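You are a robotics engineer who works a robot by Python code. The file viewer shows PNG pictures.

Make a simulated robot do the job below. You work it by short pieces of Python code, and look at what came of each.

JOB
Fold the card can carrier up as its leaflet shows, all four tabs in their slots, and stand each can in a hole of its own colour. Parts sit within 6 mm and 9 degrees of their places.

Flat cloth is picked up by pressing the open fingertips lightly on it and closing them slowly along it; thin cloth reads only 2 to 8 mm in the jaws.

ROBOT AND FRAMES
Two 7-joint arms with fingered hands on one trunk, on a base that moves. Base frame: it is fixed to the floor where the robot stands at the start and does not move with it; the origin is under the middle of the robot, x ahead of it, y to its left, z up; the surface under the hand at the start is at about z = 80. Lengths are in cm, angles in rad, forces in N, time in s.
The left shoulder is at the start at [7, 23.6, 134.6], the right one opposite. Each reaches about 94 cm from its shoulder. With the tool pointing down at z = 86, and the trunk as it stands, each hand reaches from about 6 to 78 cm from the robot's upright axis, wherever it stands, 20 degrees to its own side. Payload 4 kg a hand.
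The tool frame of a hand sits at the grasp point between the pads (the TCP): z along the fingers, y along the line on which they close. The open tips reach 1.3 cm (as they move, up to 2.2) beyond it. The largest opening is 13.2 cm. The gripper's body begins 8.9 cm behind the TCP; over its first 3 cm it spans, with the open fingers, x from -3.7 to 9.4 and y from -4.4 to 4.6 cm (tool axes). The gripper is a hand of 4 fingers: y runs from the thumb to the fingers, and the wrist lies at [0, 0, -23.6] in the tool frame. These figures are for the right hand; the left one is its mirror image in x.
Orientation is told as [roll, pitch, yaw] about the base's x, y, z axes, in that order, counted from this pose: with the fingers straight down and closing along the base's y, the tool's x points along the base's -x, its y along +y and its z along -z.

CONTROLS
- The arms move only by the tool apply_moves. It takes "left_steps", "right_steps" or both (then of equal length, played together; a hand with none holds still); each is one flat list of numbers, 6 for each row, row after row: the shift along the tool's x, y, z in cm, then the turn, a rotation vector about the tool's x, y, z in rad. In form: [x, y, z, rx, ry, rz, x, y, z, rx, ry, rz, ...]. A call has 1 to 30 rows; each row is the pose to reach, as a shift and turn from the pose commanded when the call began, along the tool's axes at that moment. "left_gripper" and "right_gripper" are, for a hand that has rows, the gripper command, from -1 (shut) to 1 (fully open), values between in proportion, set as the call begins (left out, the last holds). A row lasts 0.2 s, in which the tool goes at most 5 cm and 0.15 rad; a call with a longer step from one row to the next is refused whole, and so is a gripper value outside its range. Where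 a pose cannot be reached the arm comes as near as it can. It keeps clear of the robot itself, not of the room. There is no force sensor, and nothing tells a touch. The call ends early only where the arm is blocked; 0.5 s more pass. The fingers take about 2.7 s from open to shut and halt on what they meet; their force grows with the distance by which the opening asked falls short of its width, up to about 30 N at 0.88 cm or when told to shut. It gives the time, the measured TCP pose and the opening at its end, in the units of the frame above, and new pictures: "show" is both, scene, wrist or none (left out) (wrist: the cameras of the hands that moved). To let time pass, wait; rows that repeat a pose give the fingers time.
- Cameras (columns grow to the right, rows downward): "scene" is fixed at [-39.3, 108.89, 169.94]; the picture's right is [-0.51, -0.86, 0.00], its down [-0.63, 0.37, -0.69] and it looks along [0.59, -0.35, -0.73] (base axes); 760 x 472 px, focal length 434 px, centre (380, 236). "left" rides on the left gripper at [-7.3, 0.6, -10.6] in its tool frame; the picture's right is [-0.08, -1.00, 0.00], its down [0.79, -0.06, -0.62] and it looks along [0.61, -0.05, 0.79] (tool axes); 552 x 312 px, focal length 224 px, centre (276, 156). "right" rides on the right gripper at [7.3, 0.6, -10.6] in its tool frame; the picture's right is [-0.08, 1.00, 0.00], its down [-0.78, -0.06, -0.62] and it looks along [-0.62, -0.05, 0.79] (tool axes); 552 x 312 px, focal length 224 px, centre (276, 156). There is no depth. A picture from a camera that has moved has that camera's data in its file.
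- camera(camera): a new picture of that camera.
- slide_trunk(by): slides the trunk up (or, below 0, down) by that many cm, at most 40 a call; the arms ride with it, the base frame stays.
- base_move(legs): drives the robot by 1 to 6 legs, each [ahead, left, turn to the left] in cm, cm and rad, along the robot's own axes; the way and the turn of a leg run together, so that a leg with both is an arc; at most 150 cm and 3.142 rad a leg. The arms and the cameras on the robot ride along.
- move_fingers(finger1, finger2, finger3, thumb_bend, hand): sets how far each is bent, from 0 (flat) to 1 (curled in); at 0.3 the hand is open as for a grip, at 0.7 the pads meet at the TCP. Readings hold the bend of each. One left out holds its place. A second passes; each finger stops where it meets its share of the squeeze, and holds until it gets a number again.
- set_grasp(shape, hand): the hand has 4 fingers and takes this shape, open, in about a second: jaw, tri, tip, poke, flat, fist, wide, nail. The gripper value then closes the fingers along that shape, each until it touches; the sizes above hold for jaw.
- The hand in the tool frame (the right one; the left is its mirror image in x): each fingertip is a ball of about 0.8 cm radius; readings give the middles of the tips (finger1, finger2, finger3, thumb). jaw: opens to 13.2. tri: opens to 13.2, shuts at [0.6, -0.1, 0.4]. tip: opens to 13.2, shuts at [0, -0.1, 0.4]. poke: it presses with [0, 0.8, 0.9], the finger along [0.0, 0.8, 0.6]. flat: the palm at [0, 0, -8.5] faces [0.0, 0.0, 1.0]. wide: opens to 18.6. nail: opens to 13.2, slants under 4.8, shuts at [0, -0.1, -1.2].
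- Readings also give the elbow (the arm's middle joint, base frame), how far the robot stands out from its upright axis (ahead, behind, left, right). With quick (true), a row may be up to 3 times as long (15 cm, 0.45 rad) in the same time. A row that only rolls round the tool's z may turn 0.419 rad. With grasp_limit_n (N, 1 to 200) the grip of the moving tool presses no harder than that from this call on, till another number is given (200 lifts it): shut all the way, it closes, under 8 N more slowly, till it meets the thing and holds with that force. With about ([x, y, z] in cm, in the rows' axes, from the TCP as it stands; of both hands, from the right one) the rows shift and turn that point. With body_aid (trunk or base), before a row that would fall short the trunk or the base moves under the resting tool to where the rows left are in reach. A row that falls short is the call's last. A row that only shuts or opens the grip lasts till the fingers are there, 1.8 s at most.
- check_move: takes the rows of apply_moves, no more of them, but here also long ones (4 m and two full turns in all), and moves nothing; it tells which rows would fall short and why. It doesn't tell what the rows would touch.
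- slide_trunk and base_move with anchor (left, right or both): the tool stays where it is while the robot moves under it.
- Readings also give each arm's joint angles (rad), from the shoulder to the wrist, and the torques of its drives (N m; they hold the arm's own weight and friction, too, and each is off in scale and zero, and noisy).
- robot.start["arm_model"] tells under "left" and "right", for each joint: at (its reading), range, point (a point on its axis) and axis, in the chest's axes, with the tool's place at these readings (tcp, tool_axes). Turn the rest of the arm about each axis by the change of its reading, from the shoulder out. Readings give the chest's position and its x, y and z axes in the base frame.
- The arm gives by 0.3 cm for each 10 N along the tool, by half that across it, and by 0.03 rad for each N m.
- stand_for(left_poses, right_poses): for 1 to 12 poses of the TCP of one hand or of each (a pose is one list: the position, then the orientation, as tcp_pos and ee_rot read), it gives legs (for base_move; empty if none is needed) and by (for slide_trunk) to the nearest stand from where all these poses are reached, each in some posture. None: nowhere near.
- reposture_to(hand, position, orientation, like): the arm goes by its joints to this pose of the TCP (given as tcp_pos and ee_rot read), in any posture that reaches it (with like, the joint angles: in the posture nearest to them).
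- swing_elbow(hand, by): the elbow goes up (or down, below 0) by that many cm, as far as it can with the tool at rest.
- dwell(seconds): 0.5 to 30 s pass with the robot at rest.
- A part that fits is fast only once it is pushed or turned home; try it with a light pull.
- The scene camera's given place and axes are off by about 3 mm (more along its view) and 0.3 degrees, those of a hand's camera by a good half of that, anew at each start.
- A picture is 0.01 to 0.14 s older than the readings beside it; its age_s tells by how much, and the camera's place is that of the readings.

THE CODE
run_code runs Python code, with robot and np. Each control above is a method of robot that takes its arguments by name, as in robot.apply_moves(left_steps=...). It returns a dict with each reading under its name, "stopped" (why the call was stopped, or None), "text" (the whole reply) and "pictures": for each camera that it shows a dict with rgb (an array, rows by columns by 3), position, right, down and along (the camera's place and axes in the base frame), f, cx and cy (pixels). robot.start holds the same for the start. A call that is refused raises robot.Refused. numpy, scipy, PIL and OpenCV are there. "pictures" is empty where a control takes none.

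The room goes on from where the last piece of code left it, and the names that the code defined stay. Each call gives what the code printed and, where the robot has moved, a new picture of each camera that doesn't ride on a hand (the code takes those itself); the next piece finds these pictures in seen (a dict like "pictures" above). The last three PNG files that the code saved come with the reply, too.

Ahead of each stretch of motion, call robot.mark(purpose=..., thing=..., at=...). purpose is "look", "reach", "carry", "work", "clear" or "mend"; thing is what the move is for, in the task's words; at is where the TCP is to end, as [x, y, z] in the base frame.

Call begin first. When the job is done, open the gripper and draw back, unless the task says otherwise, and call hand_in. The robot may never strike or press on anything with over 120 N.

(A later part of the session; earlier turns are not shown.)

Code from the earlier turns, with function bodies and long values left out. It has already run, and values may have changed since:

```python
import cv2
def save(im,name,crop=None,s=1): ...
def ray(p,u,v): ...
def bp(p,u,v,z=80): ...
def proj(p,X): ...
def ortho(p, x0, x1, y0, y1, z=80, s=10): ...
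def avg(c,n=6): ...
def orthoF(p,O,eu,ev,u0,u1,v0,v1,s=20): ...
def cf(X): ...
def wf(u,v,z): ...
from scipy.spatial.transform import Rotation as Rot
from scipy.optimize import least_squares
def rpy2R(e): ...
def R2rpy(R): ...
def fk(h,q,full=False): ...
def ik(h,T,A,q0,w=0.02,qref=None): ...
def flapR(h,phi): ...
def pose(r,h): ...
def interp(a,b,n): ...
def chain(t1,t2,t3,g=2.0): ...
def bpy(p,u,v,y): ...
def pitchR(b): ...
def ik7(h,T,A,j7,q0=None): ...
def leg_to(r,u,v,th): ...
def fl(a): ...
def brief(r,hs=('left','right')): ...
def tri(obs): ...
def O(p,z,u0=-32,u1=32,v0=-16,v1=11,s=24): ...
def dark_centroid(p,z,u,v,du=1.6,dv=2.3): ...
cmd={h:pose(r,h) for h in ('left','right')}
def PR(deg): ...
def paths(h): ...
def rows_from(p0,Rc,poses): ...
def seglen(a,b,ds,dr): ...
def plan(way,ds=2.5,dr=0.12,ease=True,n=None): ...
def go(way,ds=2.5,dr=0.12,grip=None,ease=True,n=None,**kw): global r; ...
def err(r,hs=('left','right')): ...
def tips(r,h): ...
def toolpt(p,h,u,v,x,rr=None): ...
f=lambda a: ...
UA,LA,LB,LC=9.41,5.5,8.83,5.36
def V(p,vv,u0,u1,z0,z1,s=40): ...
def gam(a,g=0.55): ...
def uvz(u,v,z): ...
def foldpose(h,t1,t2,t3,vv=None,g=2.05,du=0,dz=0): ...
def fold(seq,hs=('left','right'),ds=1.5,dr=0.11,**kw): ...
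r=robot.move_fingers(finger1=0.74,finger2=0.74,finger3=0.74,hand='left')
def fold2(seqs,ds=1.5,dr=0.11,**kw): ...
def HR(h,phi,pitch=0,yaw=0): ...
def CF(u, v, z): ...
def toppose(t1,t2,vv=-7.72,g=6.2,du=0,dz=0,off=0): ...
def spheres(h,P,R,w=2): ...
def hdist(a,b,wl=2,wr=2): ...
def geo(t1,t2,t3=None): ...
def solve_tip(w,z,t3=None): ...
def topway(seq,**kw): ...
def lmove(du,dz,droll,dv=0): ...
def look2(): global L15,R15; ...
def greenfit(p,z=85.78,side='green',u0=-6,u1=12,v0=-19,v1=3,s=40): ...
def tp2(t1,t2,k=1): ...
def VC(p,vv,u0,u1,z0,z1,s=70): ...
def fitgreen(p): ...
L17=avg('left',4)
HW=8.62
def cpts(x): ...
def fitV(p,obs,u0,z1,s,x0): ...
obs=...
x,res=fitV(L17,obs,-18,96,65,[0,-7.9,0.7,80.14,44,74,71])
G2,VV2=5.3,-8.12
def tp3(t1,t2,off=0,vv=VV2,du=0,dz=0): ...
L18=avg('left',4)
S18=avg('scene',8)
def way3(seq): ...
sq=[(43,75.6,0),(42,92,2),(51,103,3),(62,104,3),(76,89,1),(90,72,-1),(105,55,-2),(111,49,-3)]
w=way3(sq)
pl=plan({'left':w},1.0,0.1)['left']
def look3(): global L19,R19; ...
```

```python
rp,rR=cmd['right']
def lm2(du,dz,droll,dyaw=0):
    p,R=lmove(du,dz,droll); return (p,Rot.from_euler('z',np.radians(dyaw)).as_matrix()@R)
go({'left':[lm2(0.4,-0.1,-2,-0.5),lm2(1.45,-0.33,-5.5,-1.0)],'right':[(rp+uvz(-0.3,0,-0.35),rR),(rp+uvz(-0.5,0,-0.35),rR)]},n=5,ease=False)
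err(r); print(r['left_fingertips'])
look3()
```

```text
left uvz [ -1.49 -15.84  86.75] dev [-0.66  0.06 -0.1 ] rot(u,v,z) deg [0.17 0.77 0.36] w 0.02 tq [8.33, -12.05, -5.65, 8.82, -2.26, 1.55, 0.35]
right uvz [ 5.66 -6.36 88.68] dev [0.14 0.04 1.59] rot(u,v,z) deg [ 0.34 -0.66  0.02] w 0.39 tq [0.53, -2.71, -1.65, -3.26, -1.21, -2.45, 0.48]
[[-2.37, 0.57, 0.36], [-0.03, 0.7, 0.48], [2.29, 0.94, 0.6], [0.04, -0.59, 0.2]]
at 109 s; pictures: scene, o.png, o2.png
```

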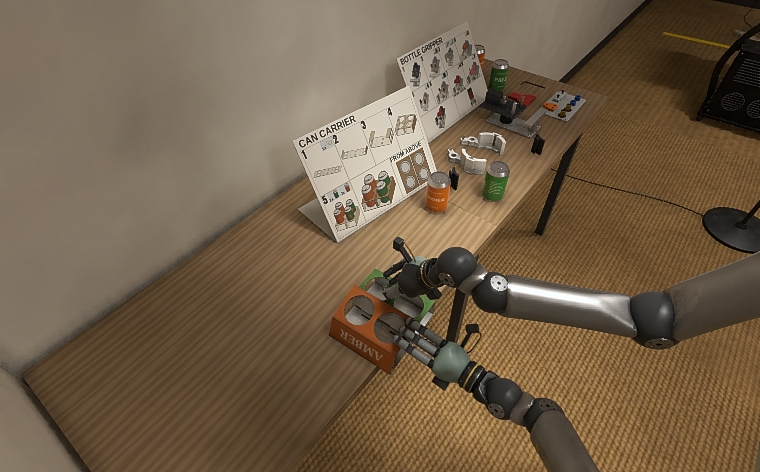

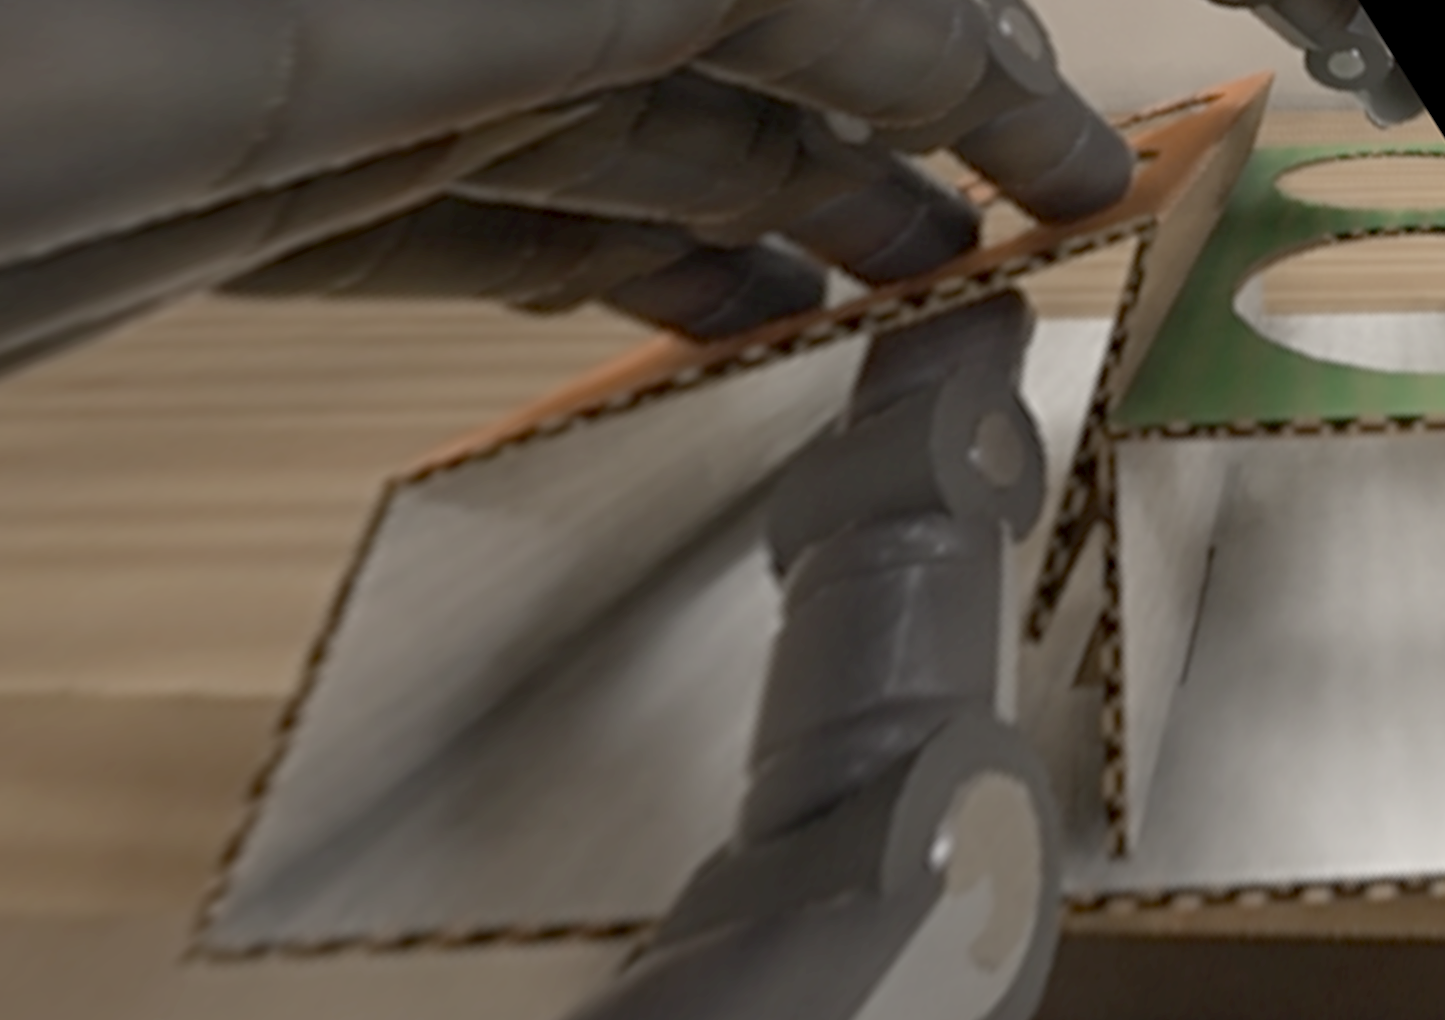

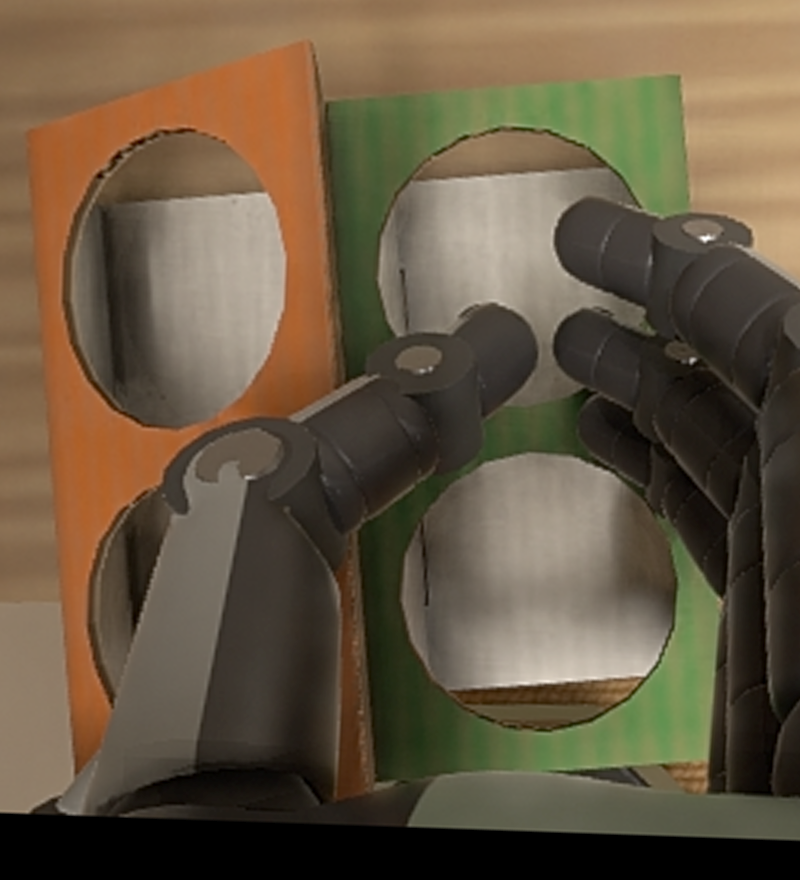

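```python
go({'left':[lm2(0.8,-0.22,-2.0,0)]},n=2,ease=False)
err(r); print(r['left_fingertips'])
R19=avg('right',3); save(gam(O(R19,85.78,-8,12,-19,3,40),0.8),'o2.png')
def fitgreen(p):
    im,g=greenfit(p,u0=-6,u1=14); m=(g>14)&(im[...,1]>im[...,0]*0.97)
    m=cv2.morphologyEx(m.astype(np.uint8),cv2.MORPH_CLOSE,np.ones((3,9),np.uint8))>0
    xs=np.where(m[:200].sum(0)>10)[0]; cols=np.arange(xs.min()+40,xs.max()-40,5)
    T=np.array([(c/40-6,3-np.where(m[:,c])[0].min()/40) for c in cols if m[:160,c].any()])
    a=np.polyfit(*T.T,1); yaw=np.arctan(a[0])
    ur=np.mean([np.where(m[int((3-v)*40)])[0].max()/40-6+(v+1)*np.tan(yaw) for v in np.arange(-0.3,-2,-0.25)])
    vt=np.polyval(a,ur); ur=ur-(vt+1)*np.tan(yaw)
    return ur-9.5*np.cos(yaw)+8.62*np.sin(yaw), vt-9.5*np.sin(yaw)-8.62*np.cos(yaw), np.degrees(yaw)
CU,CV,YAW=fitgreen(R19); print(CU,CV,YAW)
L19=avg('left',4); save(gam(VC(L19,-8.62,-12,5,78.5,90.5,85),0.6),'o.png')
```

```text
left uvz [ -0.74 -15.97  86.63] dev [-0.71 -0.08  0.  ] rot(u,v,z) deg [0.45 0.76 0.54] w 0.02 tq [8.13, -12.02, -5.69, 8.88, -2.56, 1.15, 0.32]
right uvz [ 5.86 -6.18 88.73] dev [0.34 0.22 1.64] rot(u,v,z) deg [ 0.46 -0.83 -0.07] w 0.33 tq [-0.58, -4.98, -2.41, -2.76, -1.78, -2.64, 0.56]
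[[-2.32, 0.57, 0.36], [0.03, 0.61, 0.49], [2.35, 0.93, 0.52], [0.01, -0.54, 0.23]]
0.25590182315146004 -8.195681212466976 6.931458075377869
at 110 s; pictures: scene, o2.png, o.png
```

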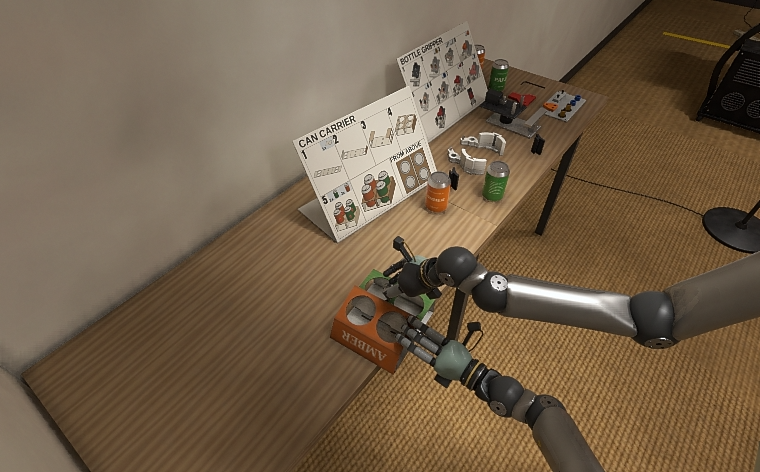

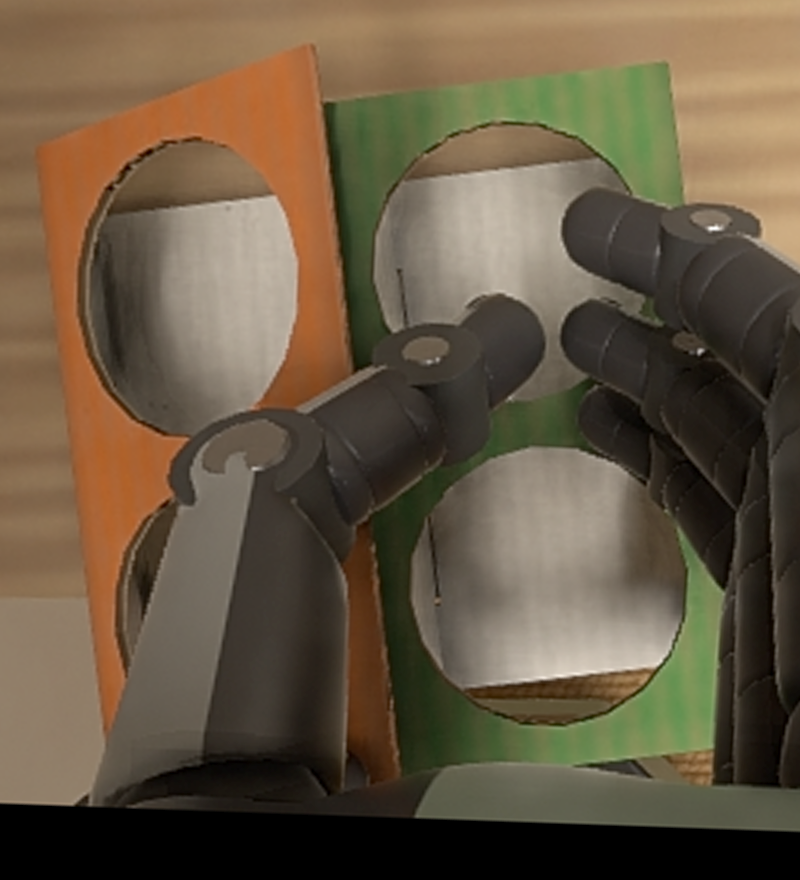

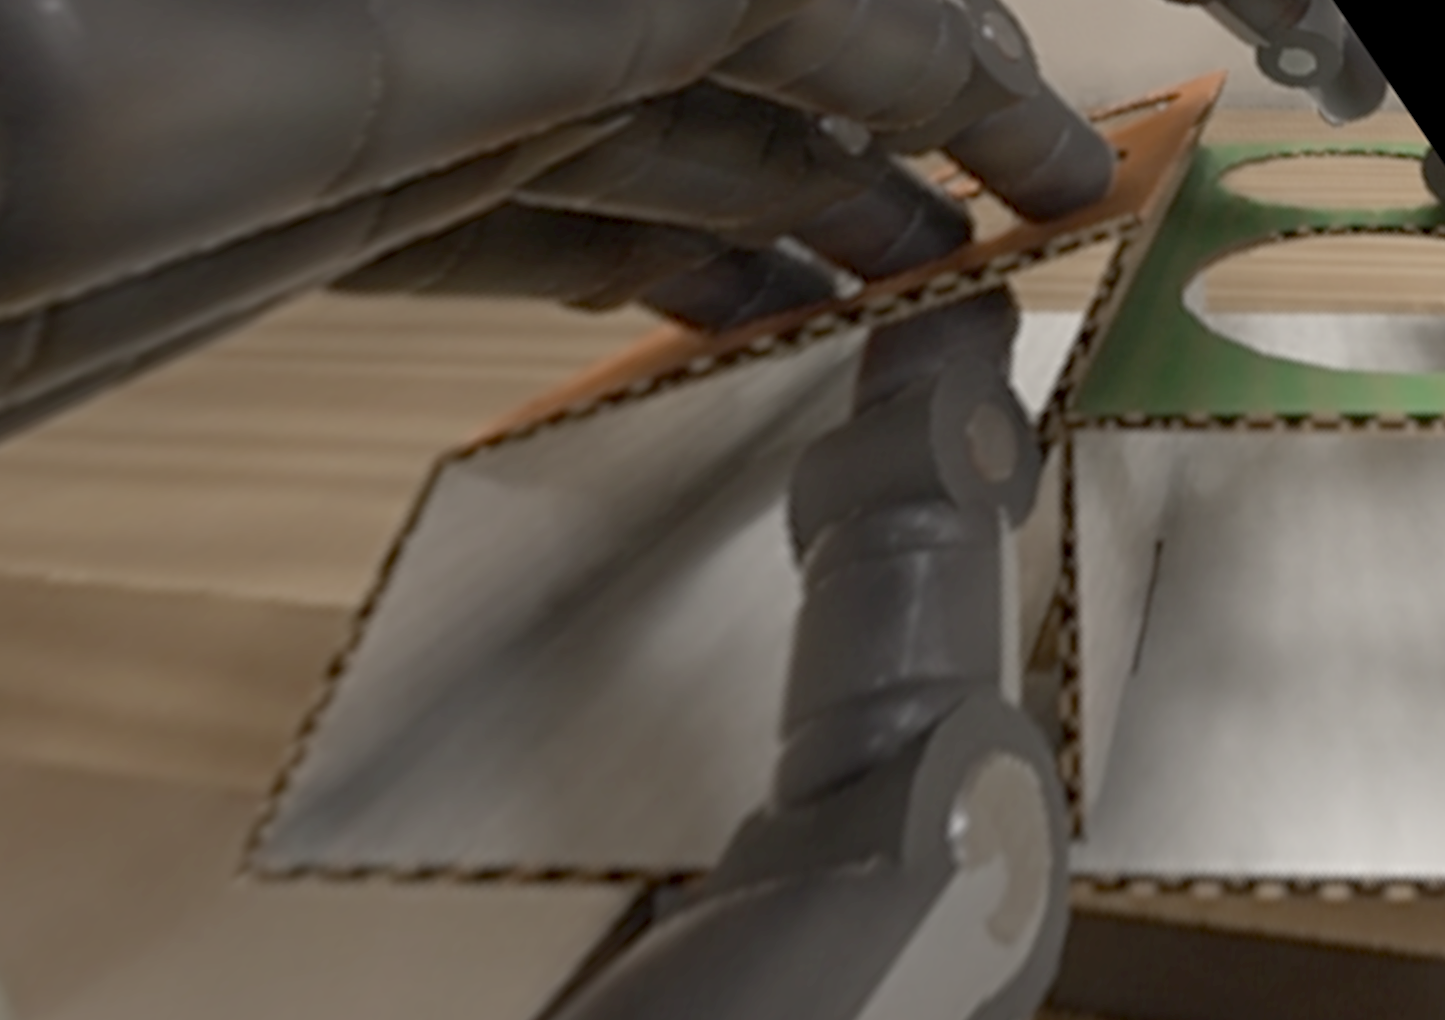

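```python
go({'left':[lm2(0.4,-0.15,-0.8,0)]},n=1,ease=False)
R19=avg('right',3); CU,CV,YAW=fitgreen(R19); print(CU,CV,YAW)
L19=avg('left',4); save(gam(VC(L19,-8.62,-12,5,78.5,90.5,85),0.6),'o0.png')
def inC(X):
    d=np.asarray(X)-CF(0,0,0); return np.array([d@(CF(1,0,0)-CF(0,0,0)),d@(CF(0,1,0)-CF(0,0,0)),X[2]])
axc=CF(0,1,0)-CF(0,0,0)
pm,Rm=pose(r,'left'); print(inC(pm),inC(cmd['left'][0]))
Rc=cmd['left'][1]; xdir=-Rc[:,0]; phi_now=180-np.degrees(np.arctan2(xdir[2],xdir@(CF(1,0,0)-CF(0,0,0)))); print(phi_now)
vvn=inC(pm)[1]
def tp4(t1,t2,off=0,du=0,dz=0):
    p,_=toppose(t1,t2,vv=vvn,g=G2,du=du,dz=dz); return (p,Rot.from_rotvec(np.radians(t1+t2+off-phi_now)*axc).as_matrix()@Rc)
rp,rR=cmd['right']
w=[tp4(112,50,-8,0.5),tp4(102,62,-4,0.3),tp4(92,76,-1,0.1),tp4(84,88,1)]
print([inC(p) for p,_ in w], geo(84,88,88))
go({'left':w,'right':[(rp+uvz(0.3,0,0.2),rR),(rp+uvz(0.6,0.1,0.5),rR),(rp+uvz(0.6,0.1,0.7),rR),(rp+uvz(0.6,0.1,0.7),rR)]},ds=0.8,dr=0.08)
err(r); print(r['left_fingertips'])
R19=avg('right',3); CU,CV,YAW=fitgreen(R19); print(CU,CV,YAW)
L19=avg('left',4); save(gam(VC(L19,-8.62,-12,5,78.5,90.5,85),0.6),'o.png')
```

```text
0.3191156961818218 -8.299535037293703 8.483861888390207
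[-1.85 -7.27 86.55] [-1.06 -7.52 86.48]
148.39380839444556
[array([-1.84, -7.27, 86.97]), array([-2.9 , -7.27, 87.08]), array([-3.95, -7.27, 86.84]), array([-4.75, -7.27, 86.45])] (array([9.98, 5.47]), array([1.24, 6.7 ]), array([0.26, 1.13]), np.float64(260.0))
left uvz [ -3.25 -16.16  86.35] dev [ 0.06  0.03 -0.1 ] rot(u,v,z) deg [ 0.61 -0.21 -0.03] w 0.0 tq [9.03, -5.16, 1.92, 7.91, 1.87, 1.07, -0.04]
right uvz [ 5.96 -6.15 88.58] dev [-0.16  0.15  0.79] rot(u,v,z) deg [0.05 0.35 0.18] w 0.3 tq [9.88, 1.45, 2.69, 2.82, 0.67, -0.8, 0.07]
[[-2.32, 0.57, 0.36], [0.05, 0.02, 0.35], [2.31, -0.08, 0.18], [-0.05, -0.52, 0.18]]
0.05339879162093908 -8.344769391870006 8.849152752746875
at 113 s; pictures: scene, o0.png, o.png
```

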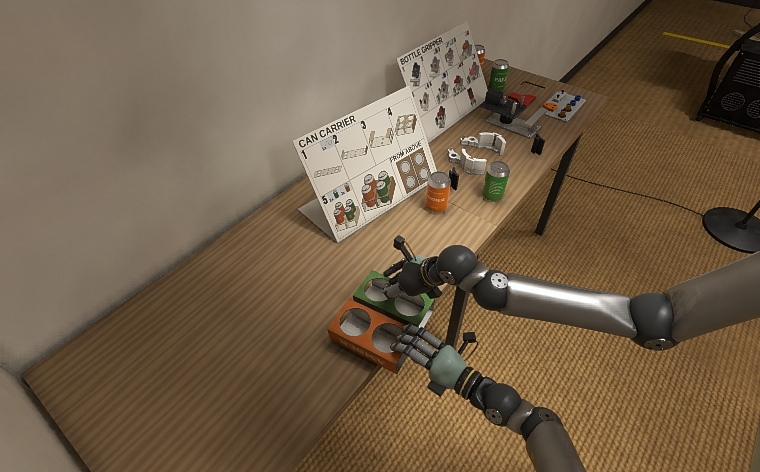

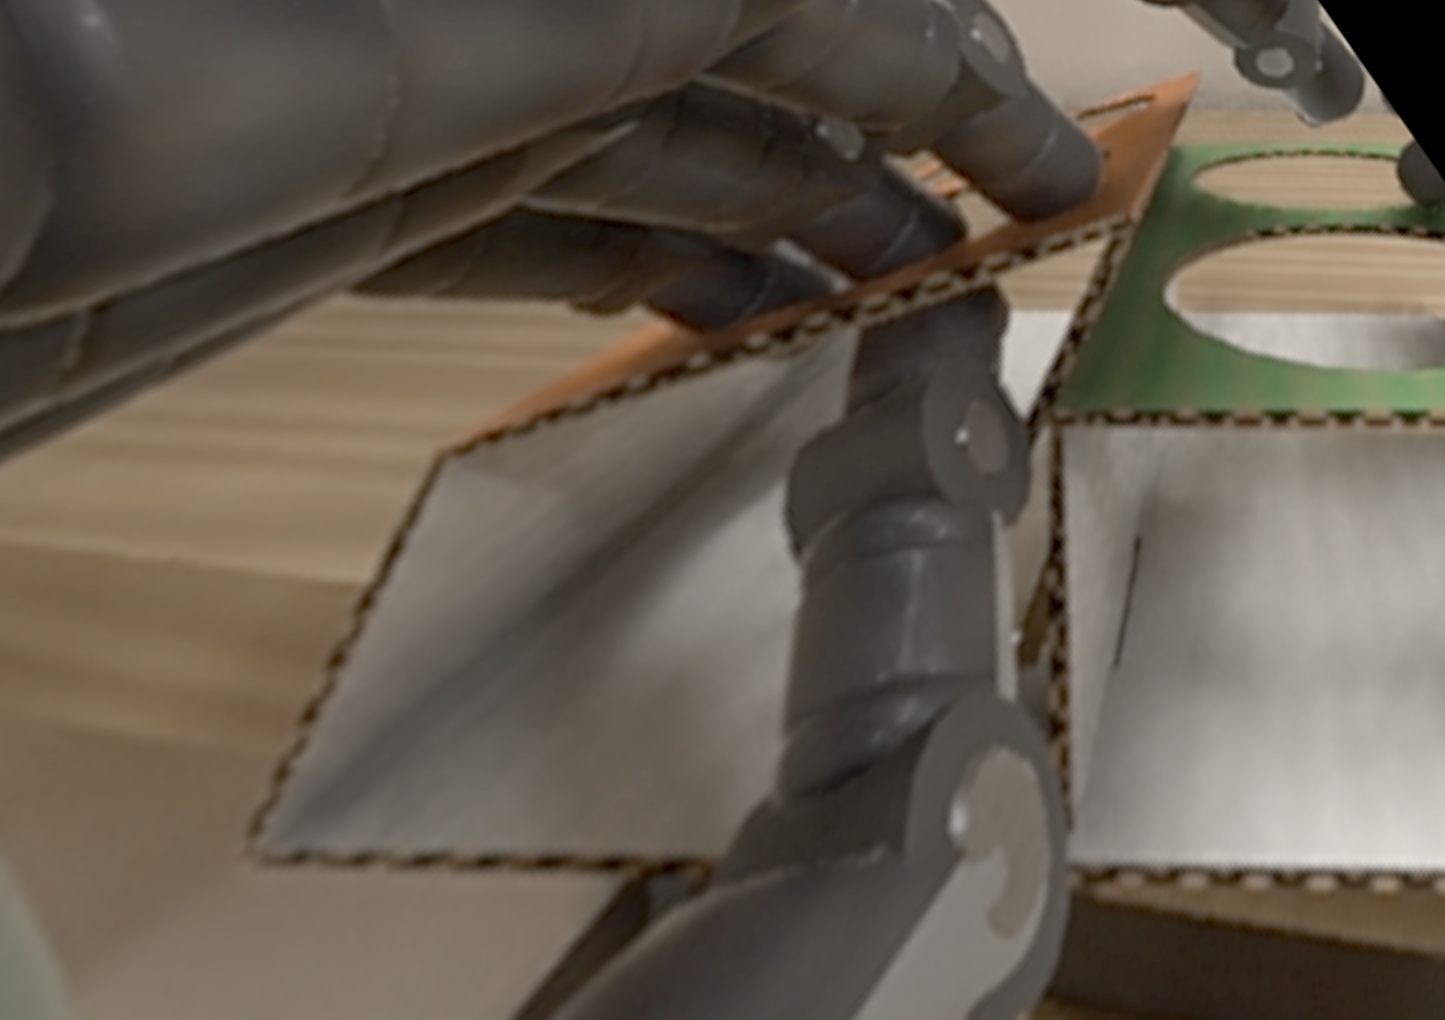

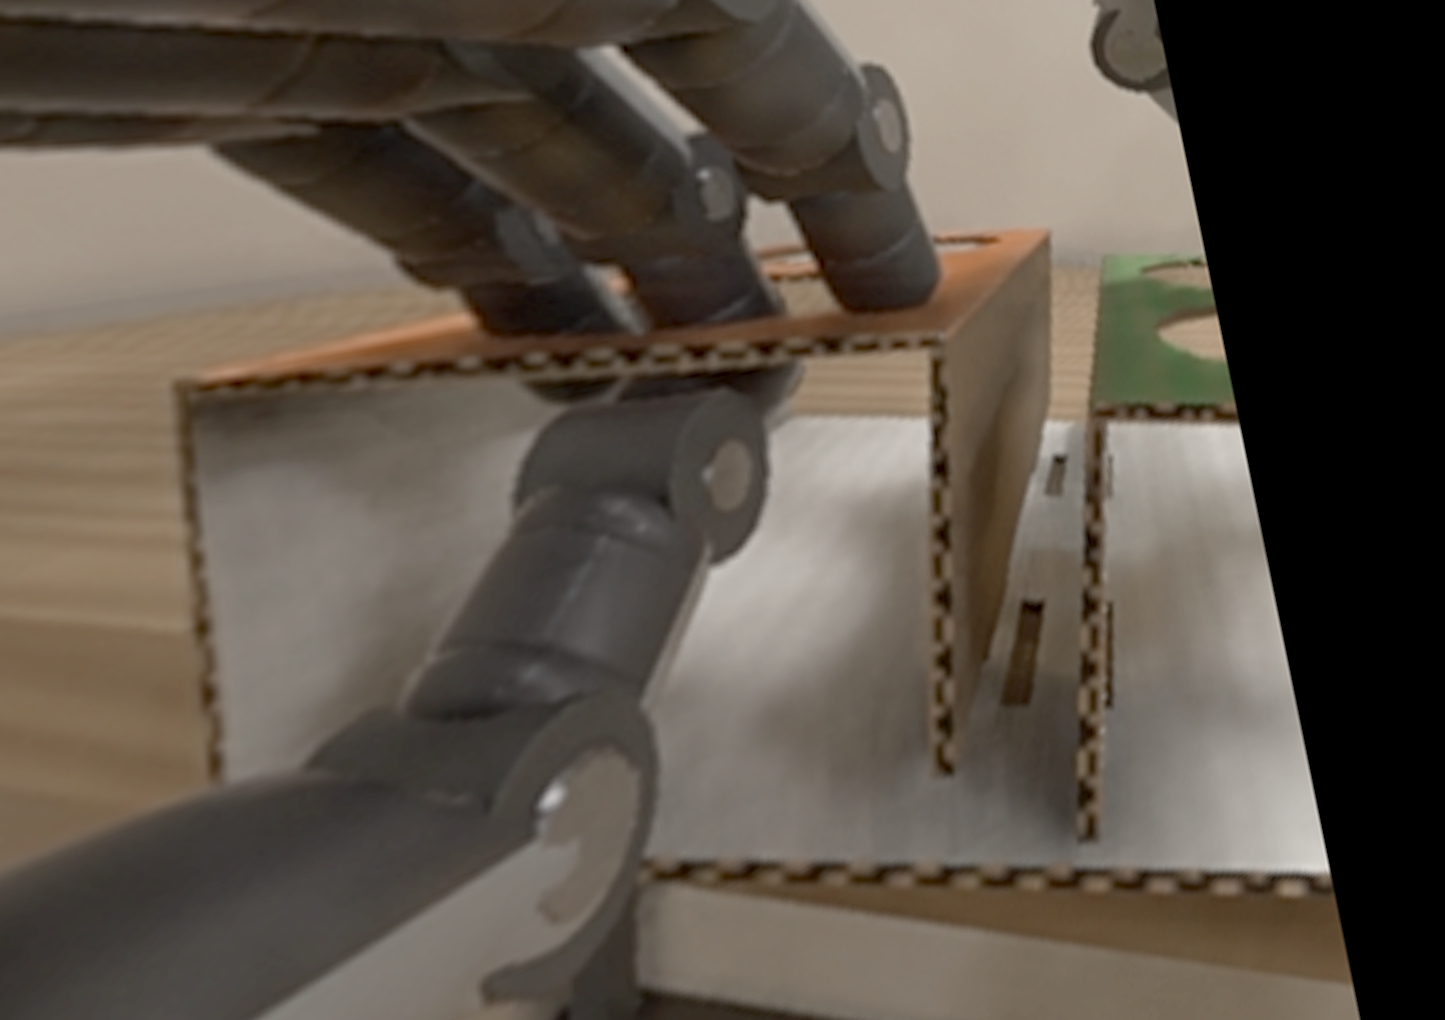

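```python
def cpts2(x):
    cu,cv,yaw,z0,t1,t2,t3,tilt,gu=x; a=np.radians(yaw); b=np.radians(tilt)
    def W(u,v,z):
        u,z=u*np.cos(b)+z*np.sin(b),-u*np.sin(b)+z*np.cos(b)
        return wf(cu+u*np.cos(a)-v*np.sin(a),cv+u*np.sin(a)+v*np.cos(a),z0+z)
    T,c,B,C=chain(t1,t2,t3,5.36)
    return dict(An=W(-UA,-HW,0),Bn=W(-B[0],-HW,B[1]),Cn=W(-C[0],-HW,C[1]),Cf=W(-C[0]+0.12,HW,C[1]+0.12),Tn=W(-T[0],-HW+0.25,T[1]),
      Gb=W(gu,-HW+0.25,0.14),Gt=W(0.58,-HW,5.5),Gtf=W(0.46,HW,5.64),s1=W(-0.62,-5.63,0.14),s2=W(-0.62,-2.53,0.14),s3=W(-0.62,2.53,0.14),s4=W(-0.62,5.63,0.14),r1=W(0.83,-5.63,0.14),r2=W(0.83,-2.53,0.14))
def fitV2(p,obs,u0,z1,s,x0):
    uv={k:proj(p,CF(u0+a/s,-HW,z1-b/s)) for k,(a,b) in obs.items()}
    def f(x):
        c=cpts2(x); return np.r_[np.concatenate([proj(p,c[k])-uv[k] for k in uv]),(x[3]-80.14)*1,(x[8]-0.6)*3]
    so=least_squares(f,x0); x=so.x; T=chain(*x[4:7],5.65)[0]
    print(x,'tab tip w,z',T,'flap dir',x[4:7].sum(),'top dir',x[4:6].sum()); print(dict(zip(uv,np.round(so.fun[:-2].reshape(-1,2),1).tolist()))); return x
obs=dict(Bn=(184,388),Cn=(938,343),Cf=(1049,232),Tn=(944,773),Gb=(1088,840),Gt=(1100,412),Gtf=(1103,256),s1=(1017,705),s2=(1032,601),s3=(1054,494),s4=(1060,455),r1=(1112,706),r2=(1113,602))
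x=fitV2(L19,obs,-12,90.5,85,[CU,CV,YAW,80.14,85,90,92,1,0.6])
save(gam(O(R19,85.78,-11,12,-19,3,40),0.8),'o2.png'); save(L19,'l.png',None,2.5)
```

```text
[ 0.2  -8.2   9.28 80.15 81.62 92.99 93.42  1.63  0.54] tab tip w,z [1.23 0.62] flap dir 268.02601756907586 top dir 174.60810798872035
{'Bn': [0.9, -0.7], 'Cn': [-0.4, 0.4], 'Cf': [-0.7, -0.3], 'Tn': [0.8, 0.4], 'Gb': [0.8, 0.4], 'Gt': [-0.1, -0.9], 'Gtf': [-0.5, -0.3], 's1': [-0.9, -0.0], 's2': [-0.0, -0.7], 's3': [0.7, 0.7], 's4': [0.2, 0.1], 'r1': [-0.7, 0.3], 'r2': [-0.4, 0.7]}
at 113 s; pictures: o2.png, l.png
```

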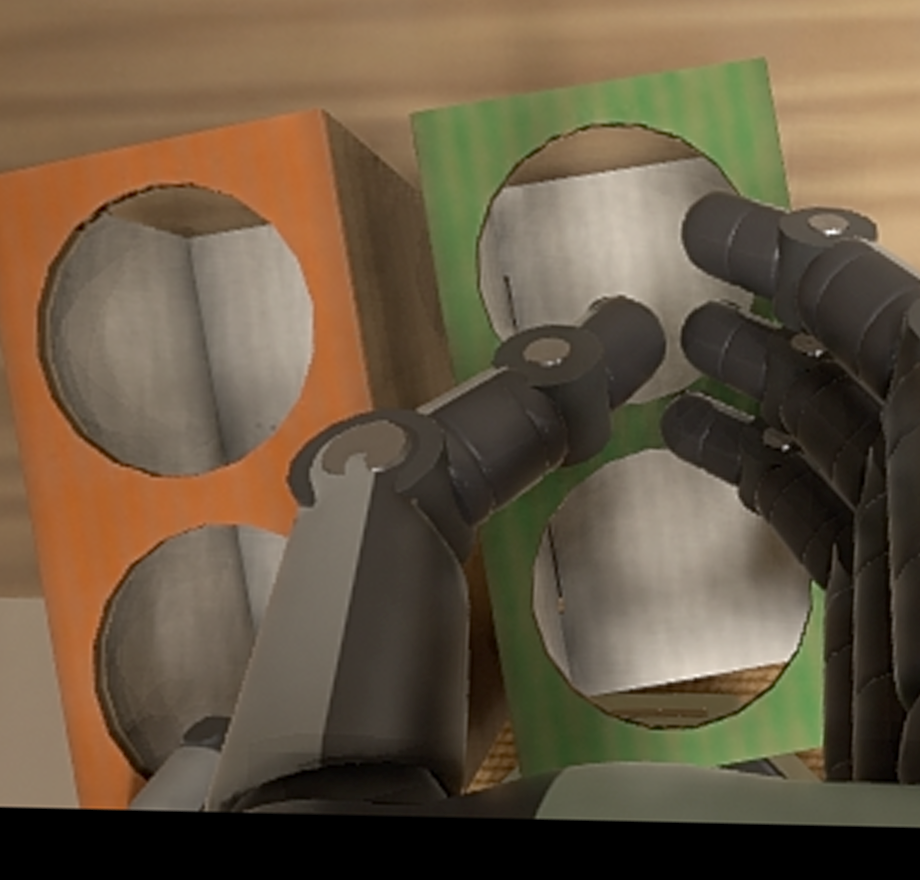

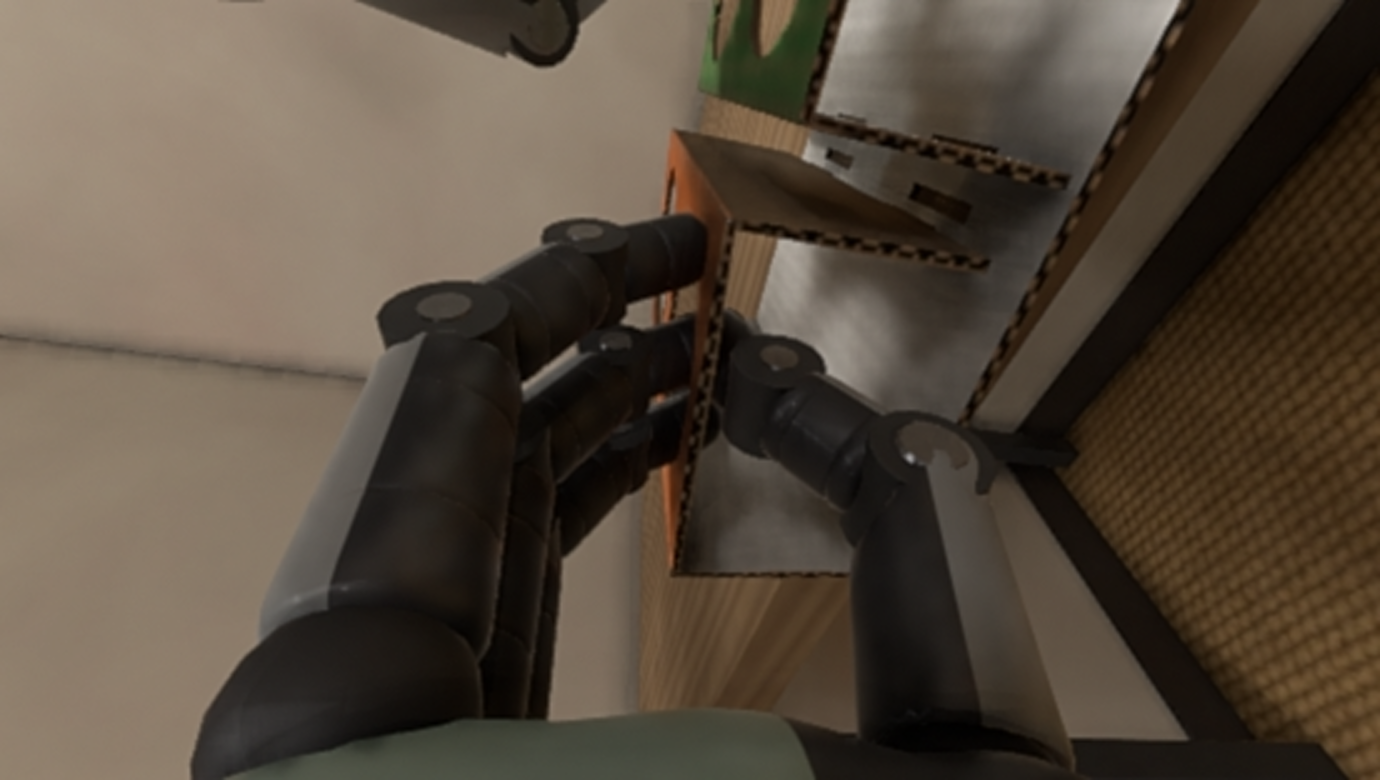

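```python
print(CU,CV,YAW)
print(brief(r))
```

```text
0.05339879162093908 -8.344769391870006 8.849152752746875
t 112.9 stopped None
left uvz [ -3.25 -16.16  86.35] w 0.0 q [0.108, 0.045, -0.925, 1.229, 0.904, 0.047, 0.442] tq [9.03, -5.16, 1.92, 7.91, 1.87, 1.07, -0.04] elb [-22.75 -64.24 100.27]
right uvz [ 5.96 -6.15 88.58] w 0.3 q [0.384, -0.087, -0.466, 1.358, 0.45, -1.065, 1.6] tq [9.88, 1.45, 2.69, 2.82, 0.67, -0.8, 0.07] elb [ 19.31 -54.18 103.46]
None
at 113 s; pictures: none, as the robot has not moved
```

```python
look3()
save(gam(L19['rgb'],0.7),'l.png',s=2)
print(tips(r,'left')); print(cf(cmd['left'][0]),cf(cmd['right'][0]))
```

```text
[[ -1.02 -15.74  87.18]
 [ -3.3  -15.81  86.34]
 [ -5.53 -16.02  85.97]
 [ -3.13 -16.01  85.83]]
[ -3.31 -16.19  86.45] [ 6.12 -6.31 87.79]
at 113 s; pictures: o.png, o2.png, l.png
```

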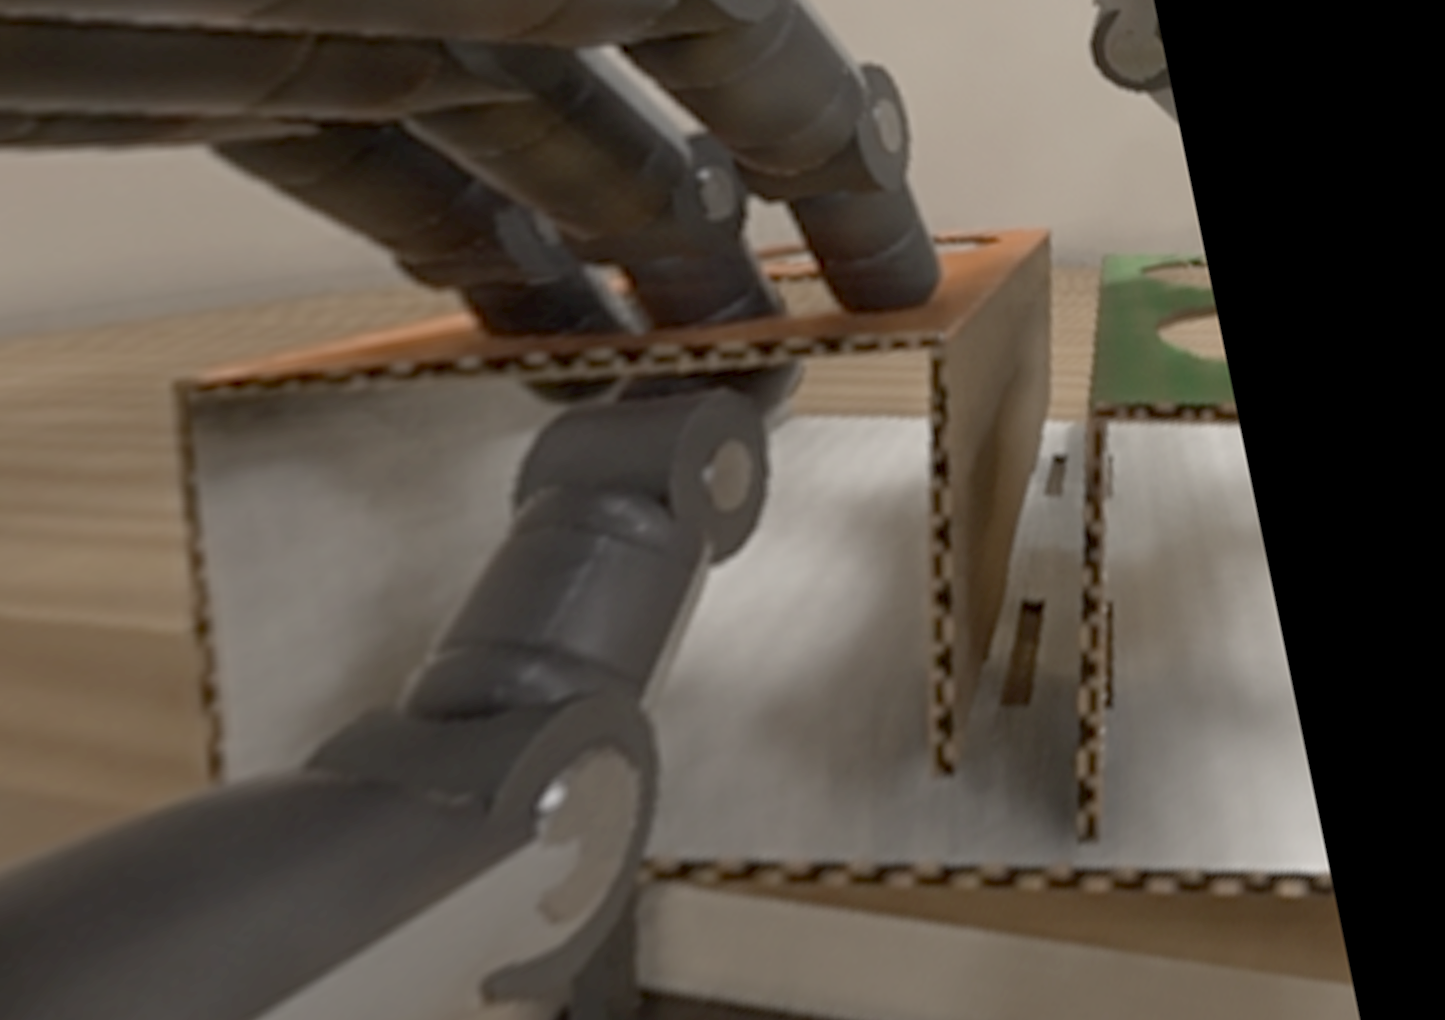

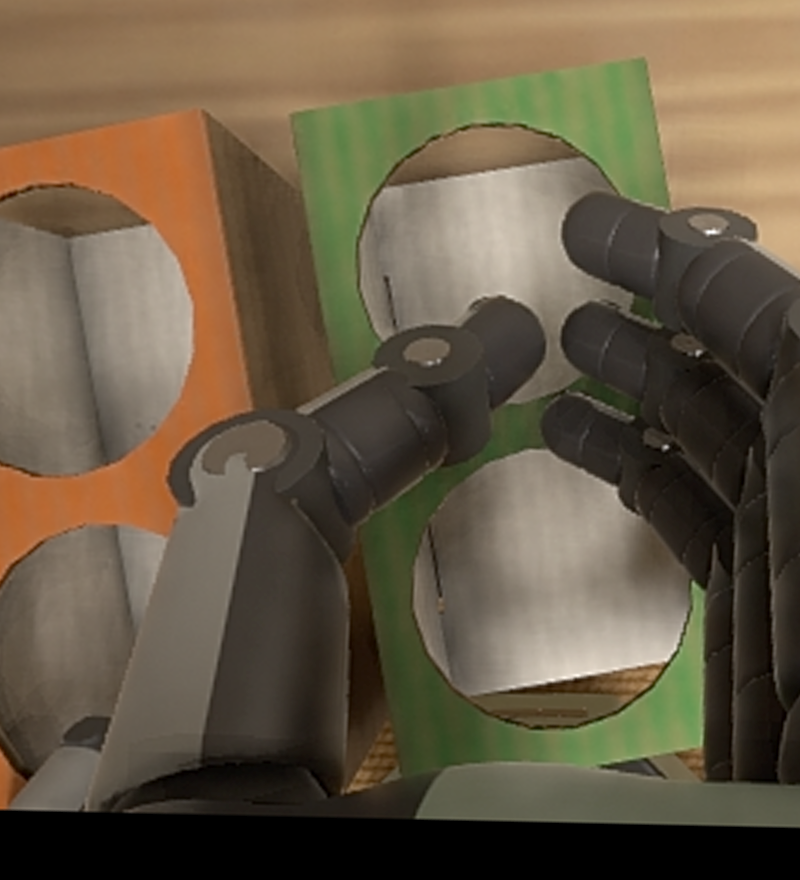

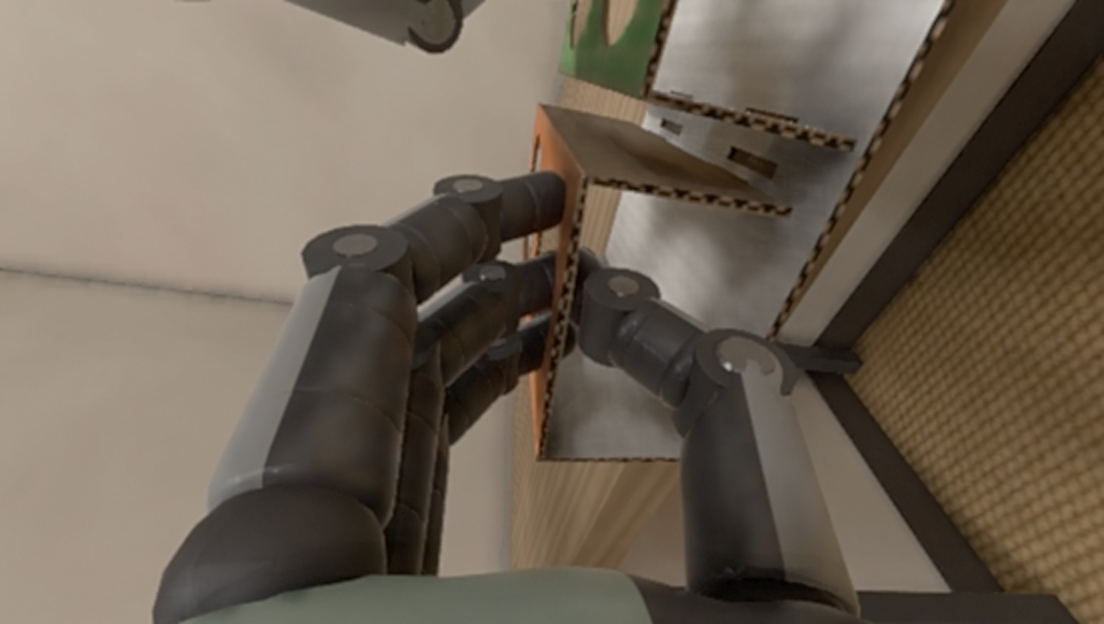

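```python
def lmC(du,dz,droll,dv=0):
    p,R=cmd['left']; a=CF(1,0,0)-CF(0,0,0); b=CF(0,1,0)-CF(0,0,0)
    return (p+du*a+dv*b+np.array([0,0,dz]),Rot.from_rotvec(np.radians(droll)*b).as_matrix()@R)
tg=lmC(0.52,-0.35,0.8)
robot.mark(purpose='work',thing='can carrier: left tabs over their slots',at=[float(x) for x in tg[0]])
go({'left':[tg]},n=4); brief(r,('left',)); look3()
```

```text
t 114.0 stopped None
left uvz [ -2.78 -16.    85.99] w 0.0 q [0.113, 0.03, -0.923, 1.204, 0.902, 0.052, 0.438] tq [9.52, -5.78, 0.98, 7.9, 1.0, 0.81, -0.03] elb [-22.17 -64.17 100.16]
at 114 s; pictures: scene, o.png, o2.png
```

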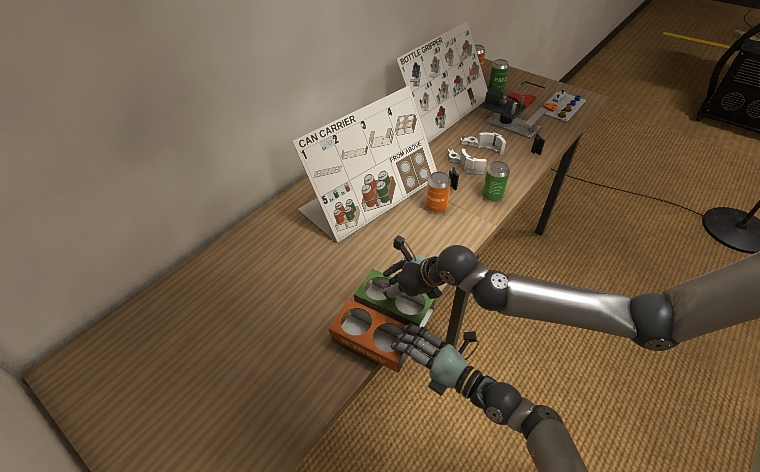

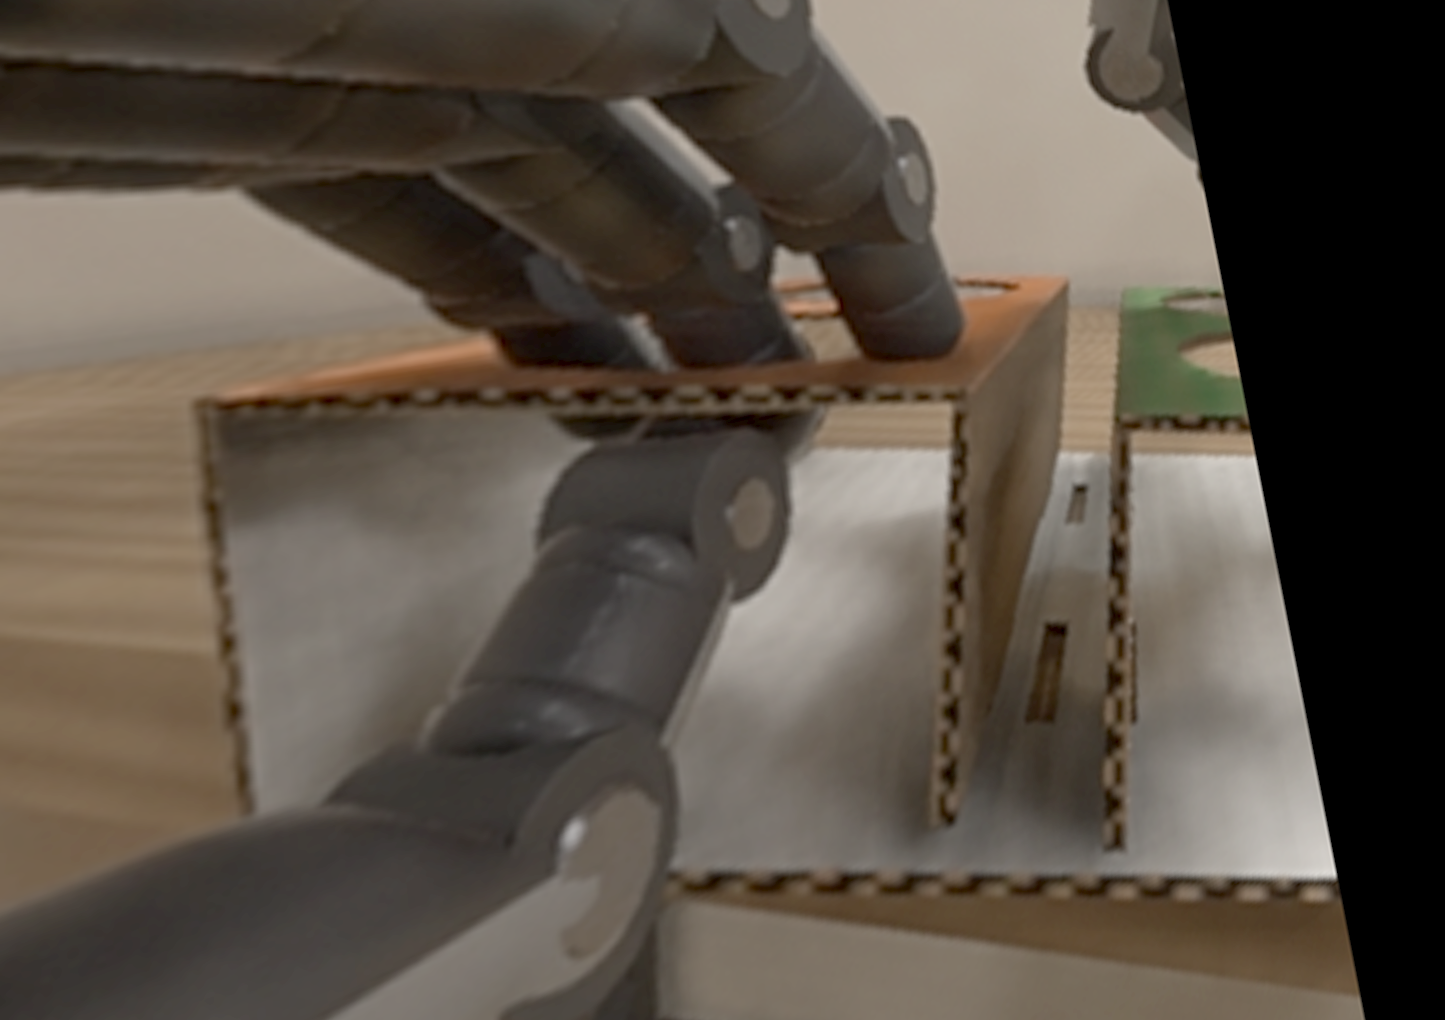

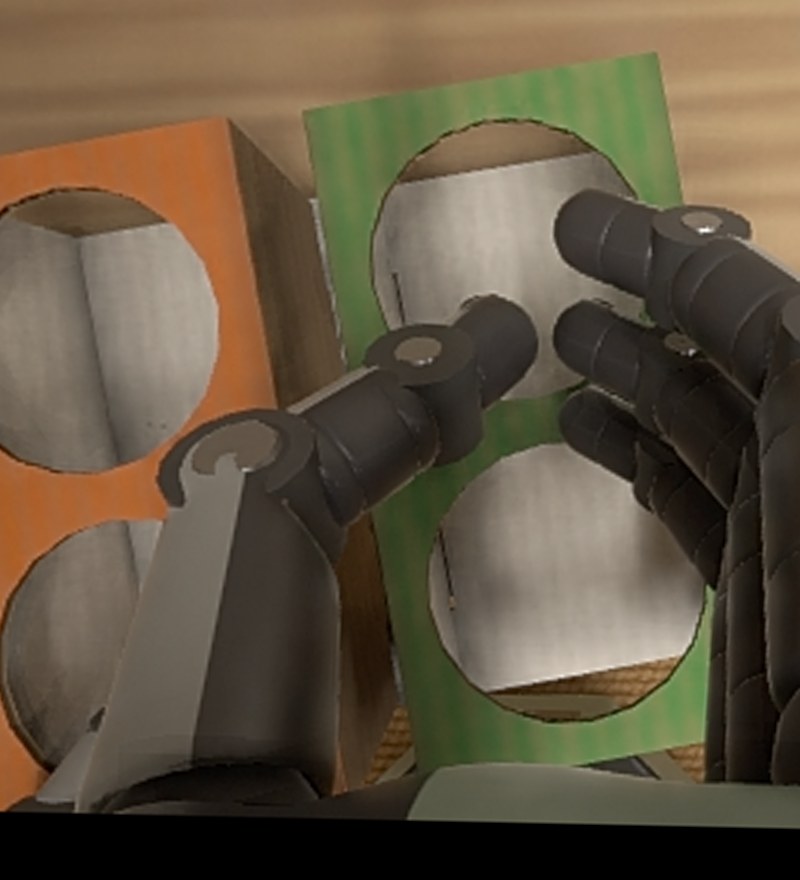

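```python
print(r['text']); print(tips(r,'right')); print(err(r)); print(fitgreen(R19))
save(gam(R19['rgb'],0.8),'r.png',s=2)
```

```text
time_s: 114.0
left_tcp_pos: [0.47, 80.56, 85.99]
left_ee_rot: [1.507, -0.12, -1.195]
left_grip_width: 0.0
left_shape: jaw
left_bend: [0.71, 0.74, 0.74, 0.7]
left_fingertips: [[-2.3, 0.54, 0.35], [0.11, -0.15, 0.33], [2.31, -0.1, 0.26], [-0.08, -0.38, 0.23]]
left_joint angles: [0.113, 0.03, -0.923, 1.204, 0.902, 0.052, 0.438]
left_joint torques: [9.52, -5.78, 0.98, 7.9, 1.0, 0.81, -0.03]
left_elbow: [-51.45, 81.5, 100.16]
right_tcp_pos: [12.54, 75.98, 88.56]
right_ee_rot: [-0.008, 0.699, -2.779]
right_grip_width: 0.34
right_shape: jaw
right_bend: [0.69, 0.69, 0.69, 0.69]
right_fingertips: [[2.31, 0.98, 0.53], [0.01, 0.86, 0.45], [-2.32, 1.0, 0.48], [0.03, -1.16, 0.25]]
right_joint angles: [0.386, -0.089, -0.468, 1.358, 0.45, -1.065, 1.6]
right_joint torques: [8.74, 3.46, 3.45, 1.45, 0.98, -0.95, 0.0]
right_elbow: [-27.72, 46.4, 103.85]
left joints allow a turn about the tool's z of: [4.189, -1.396]
trunk travel left (down, up): [-82.5, 11.5]
robot x, y, heading: [-55.37, 56.63, 0.369]
stands out: [74.1, 28.8, 30.9, 29.7]
chest position: [-55.38, 56.32, 134.44]
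chest axes: [[0.9337, 0.3582, -0.001], [-0.3582, 0.9337, -0.0006], [0.0007, 0.0009, 1.0]]
[[ 6.78 -4.24 89.63]
 [ 6.66 -6.05 88.22]
 [ 6.8  -7.82 86.69]
 [ 4.64 -6.17 88.4 ]]
left uvz [ -2.78 -16.    85.99] dev [ 0.02  0.12 -0.11] rot(u,v,z) deg [ 0.22 -0.73 -0.21] w 0.0 tq [9.52, -5.78, 0.98, 7.9, 1.0, 0.81, -0.03]
right uvz [ 5.8  -6.35 88.56] dev [-0.31 -0.05  0.77] rot(u,v,z) deg [0.05 0.35 0.18] w 0.34 tq [8.74, 3.46, 3.45, 1.45, 0.98, -0.95, 0.0]
None
(np.float64(0.44167149806086003), np.float64(-8.269343965267158), np.float64(9.443206563539437))
at 114 s; pictures: r.png
```

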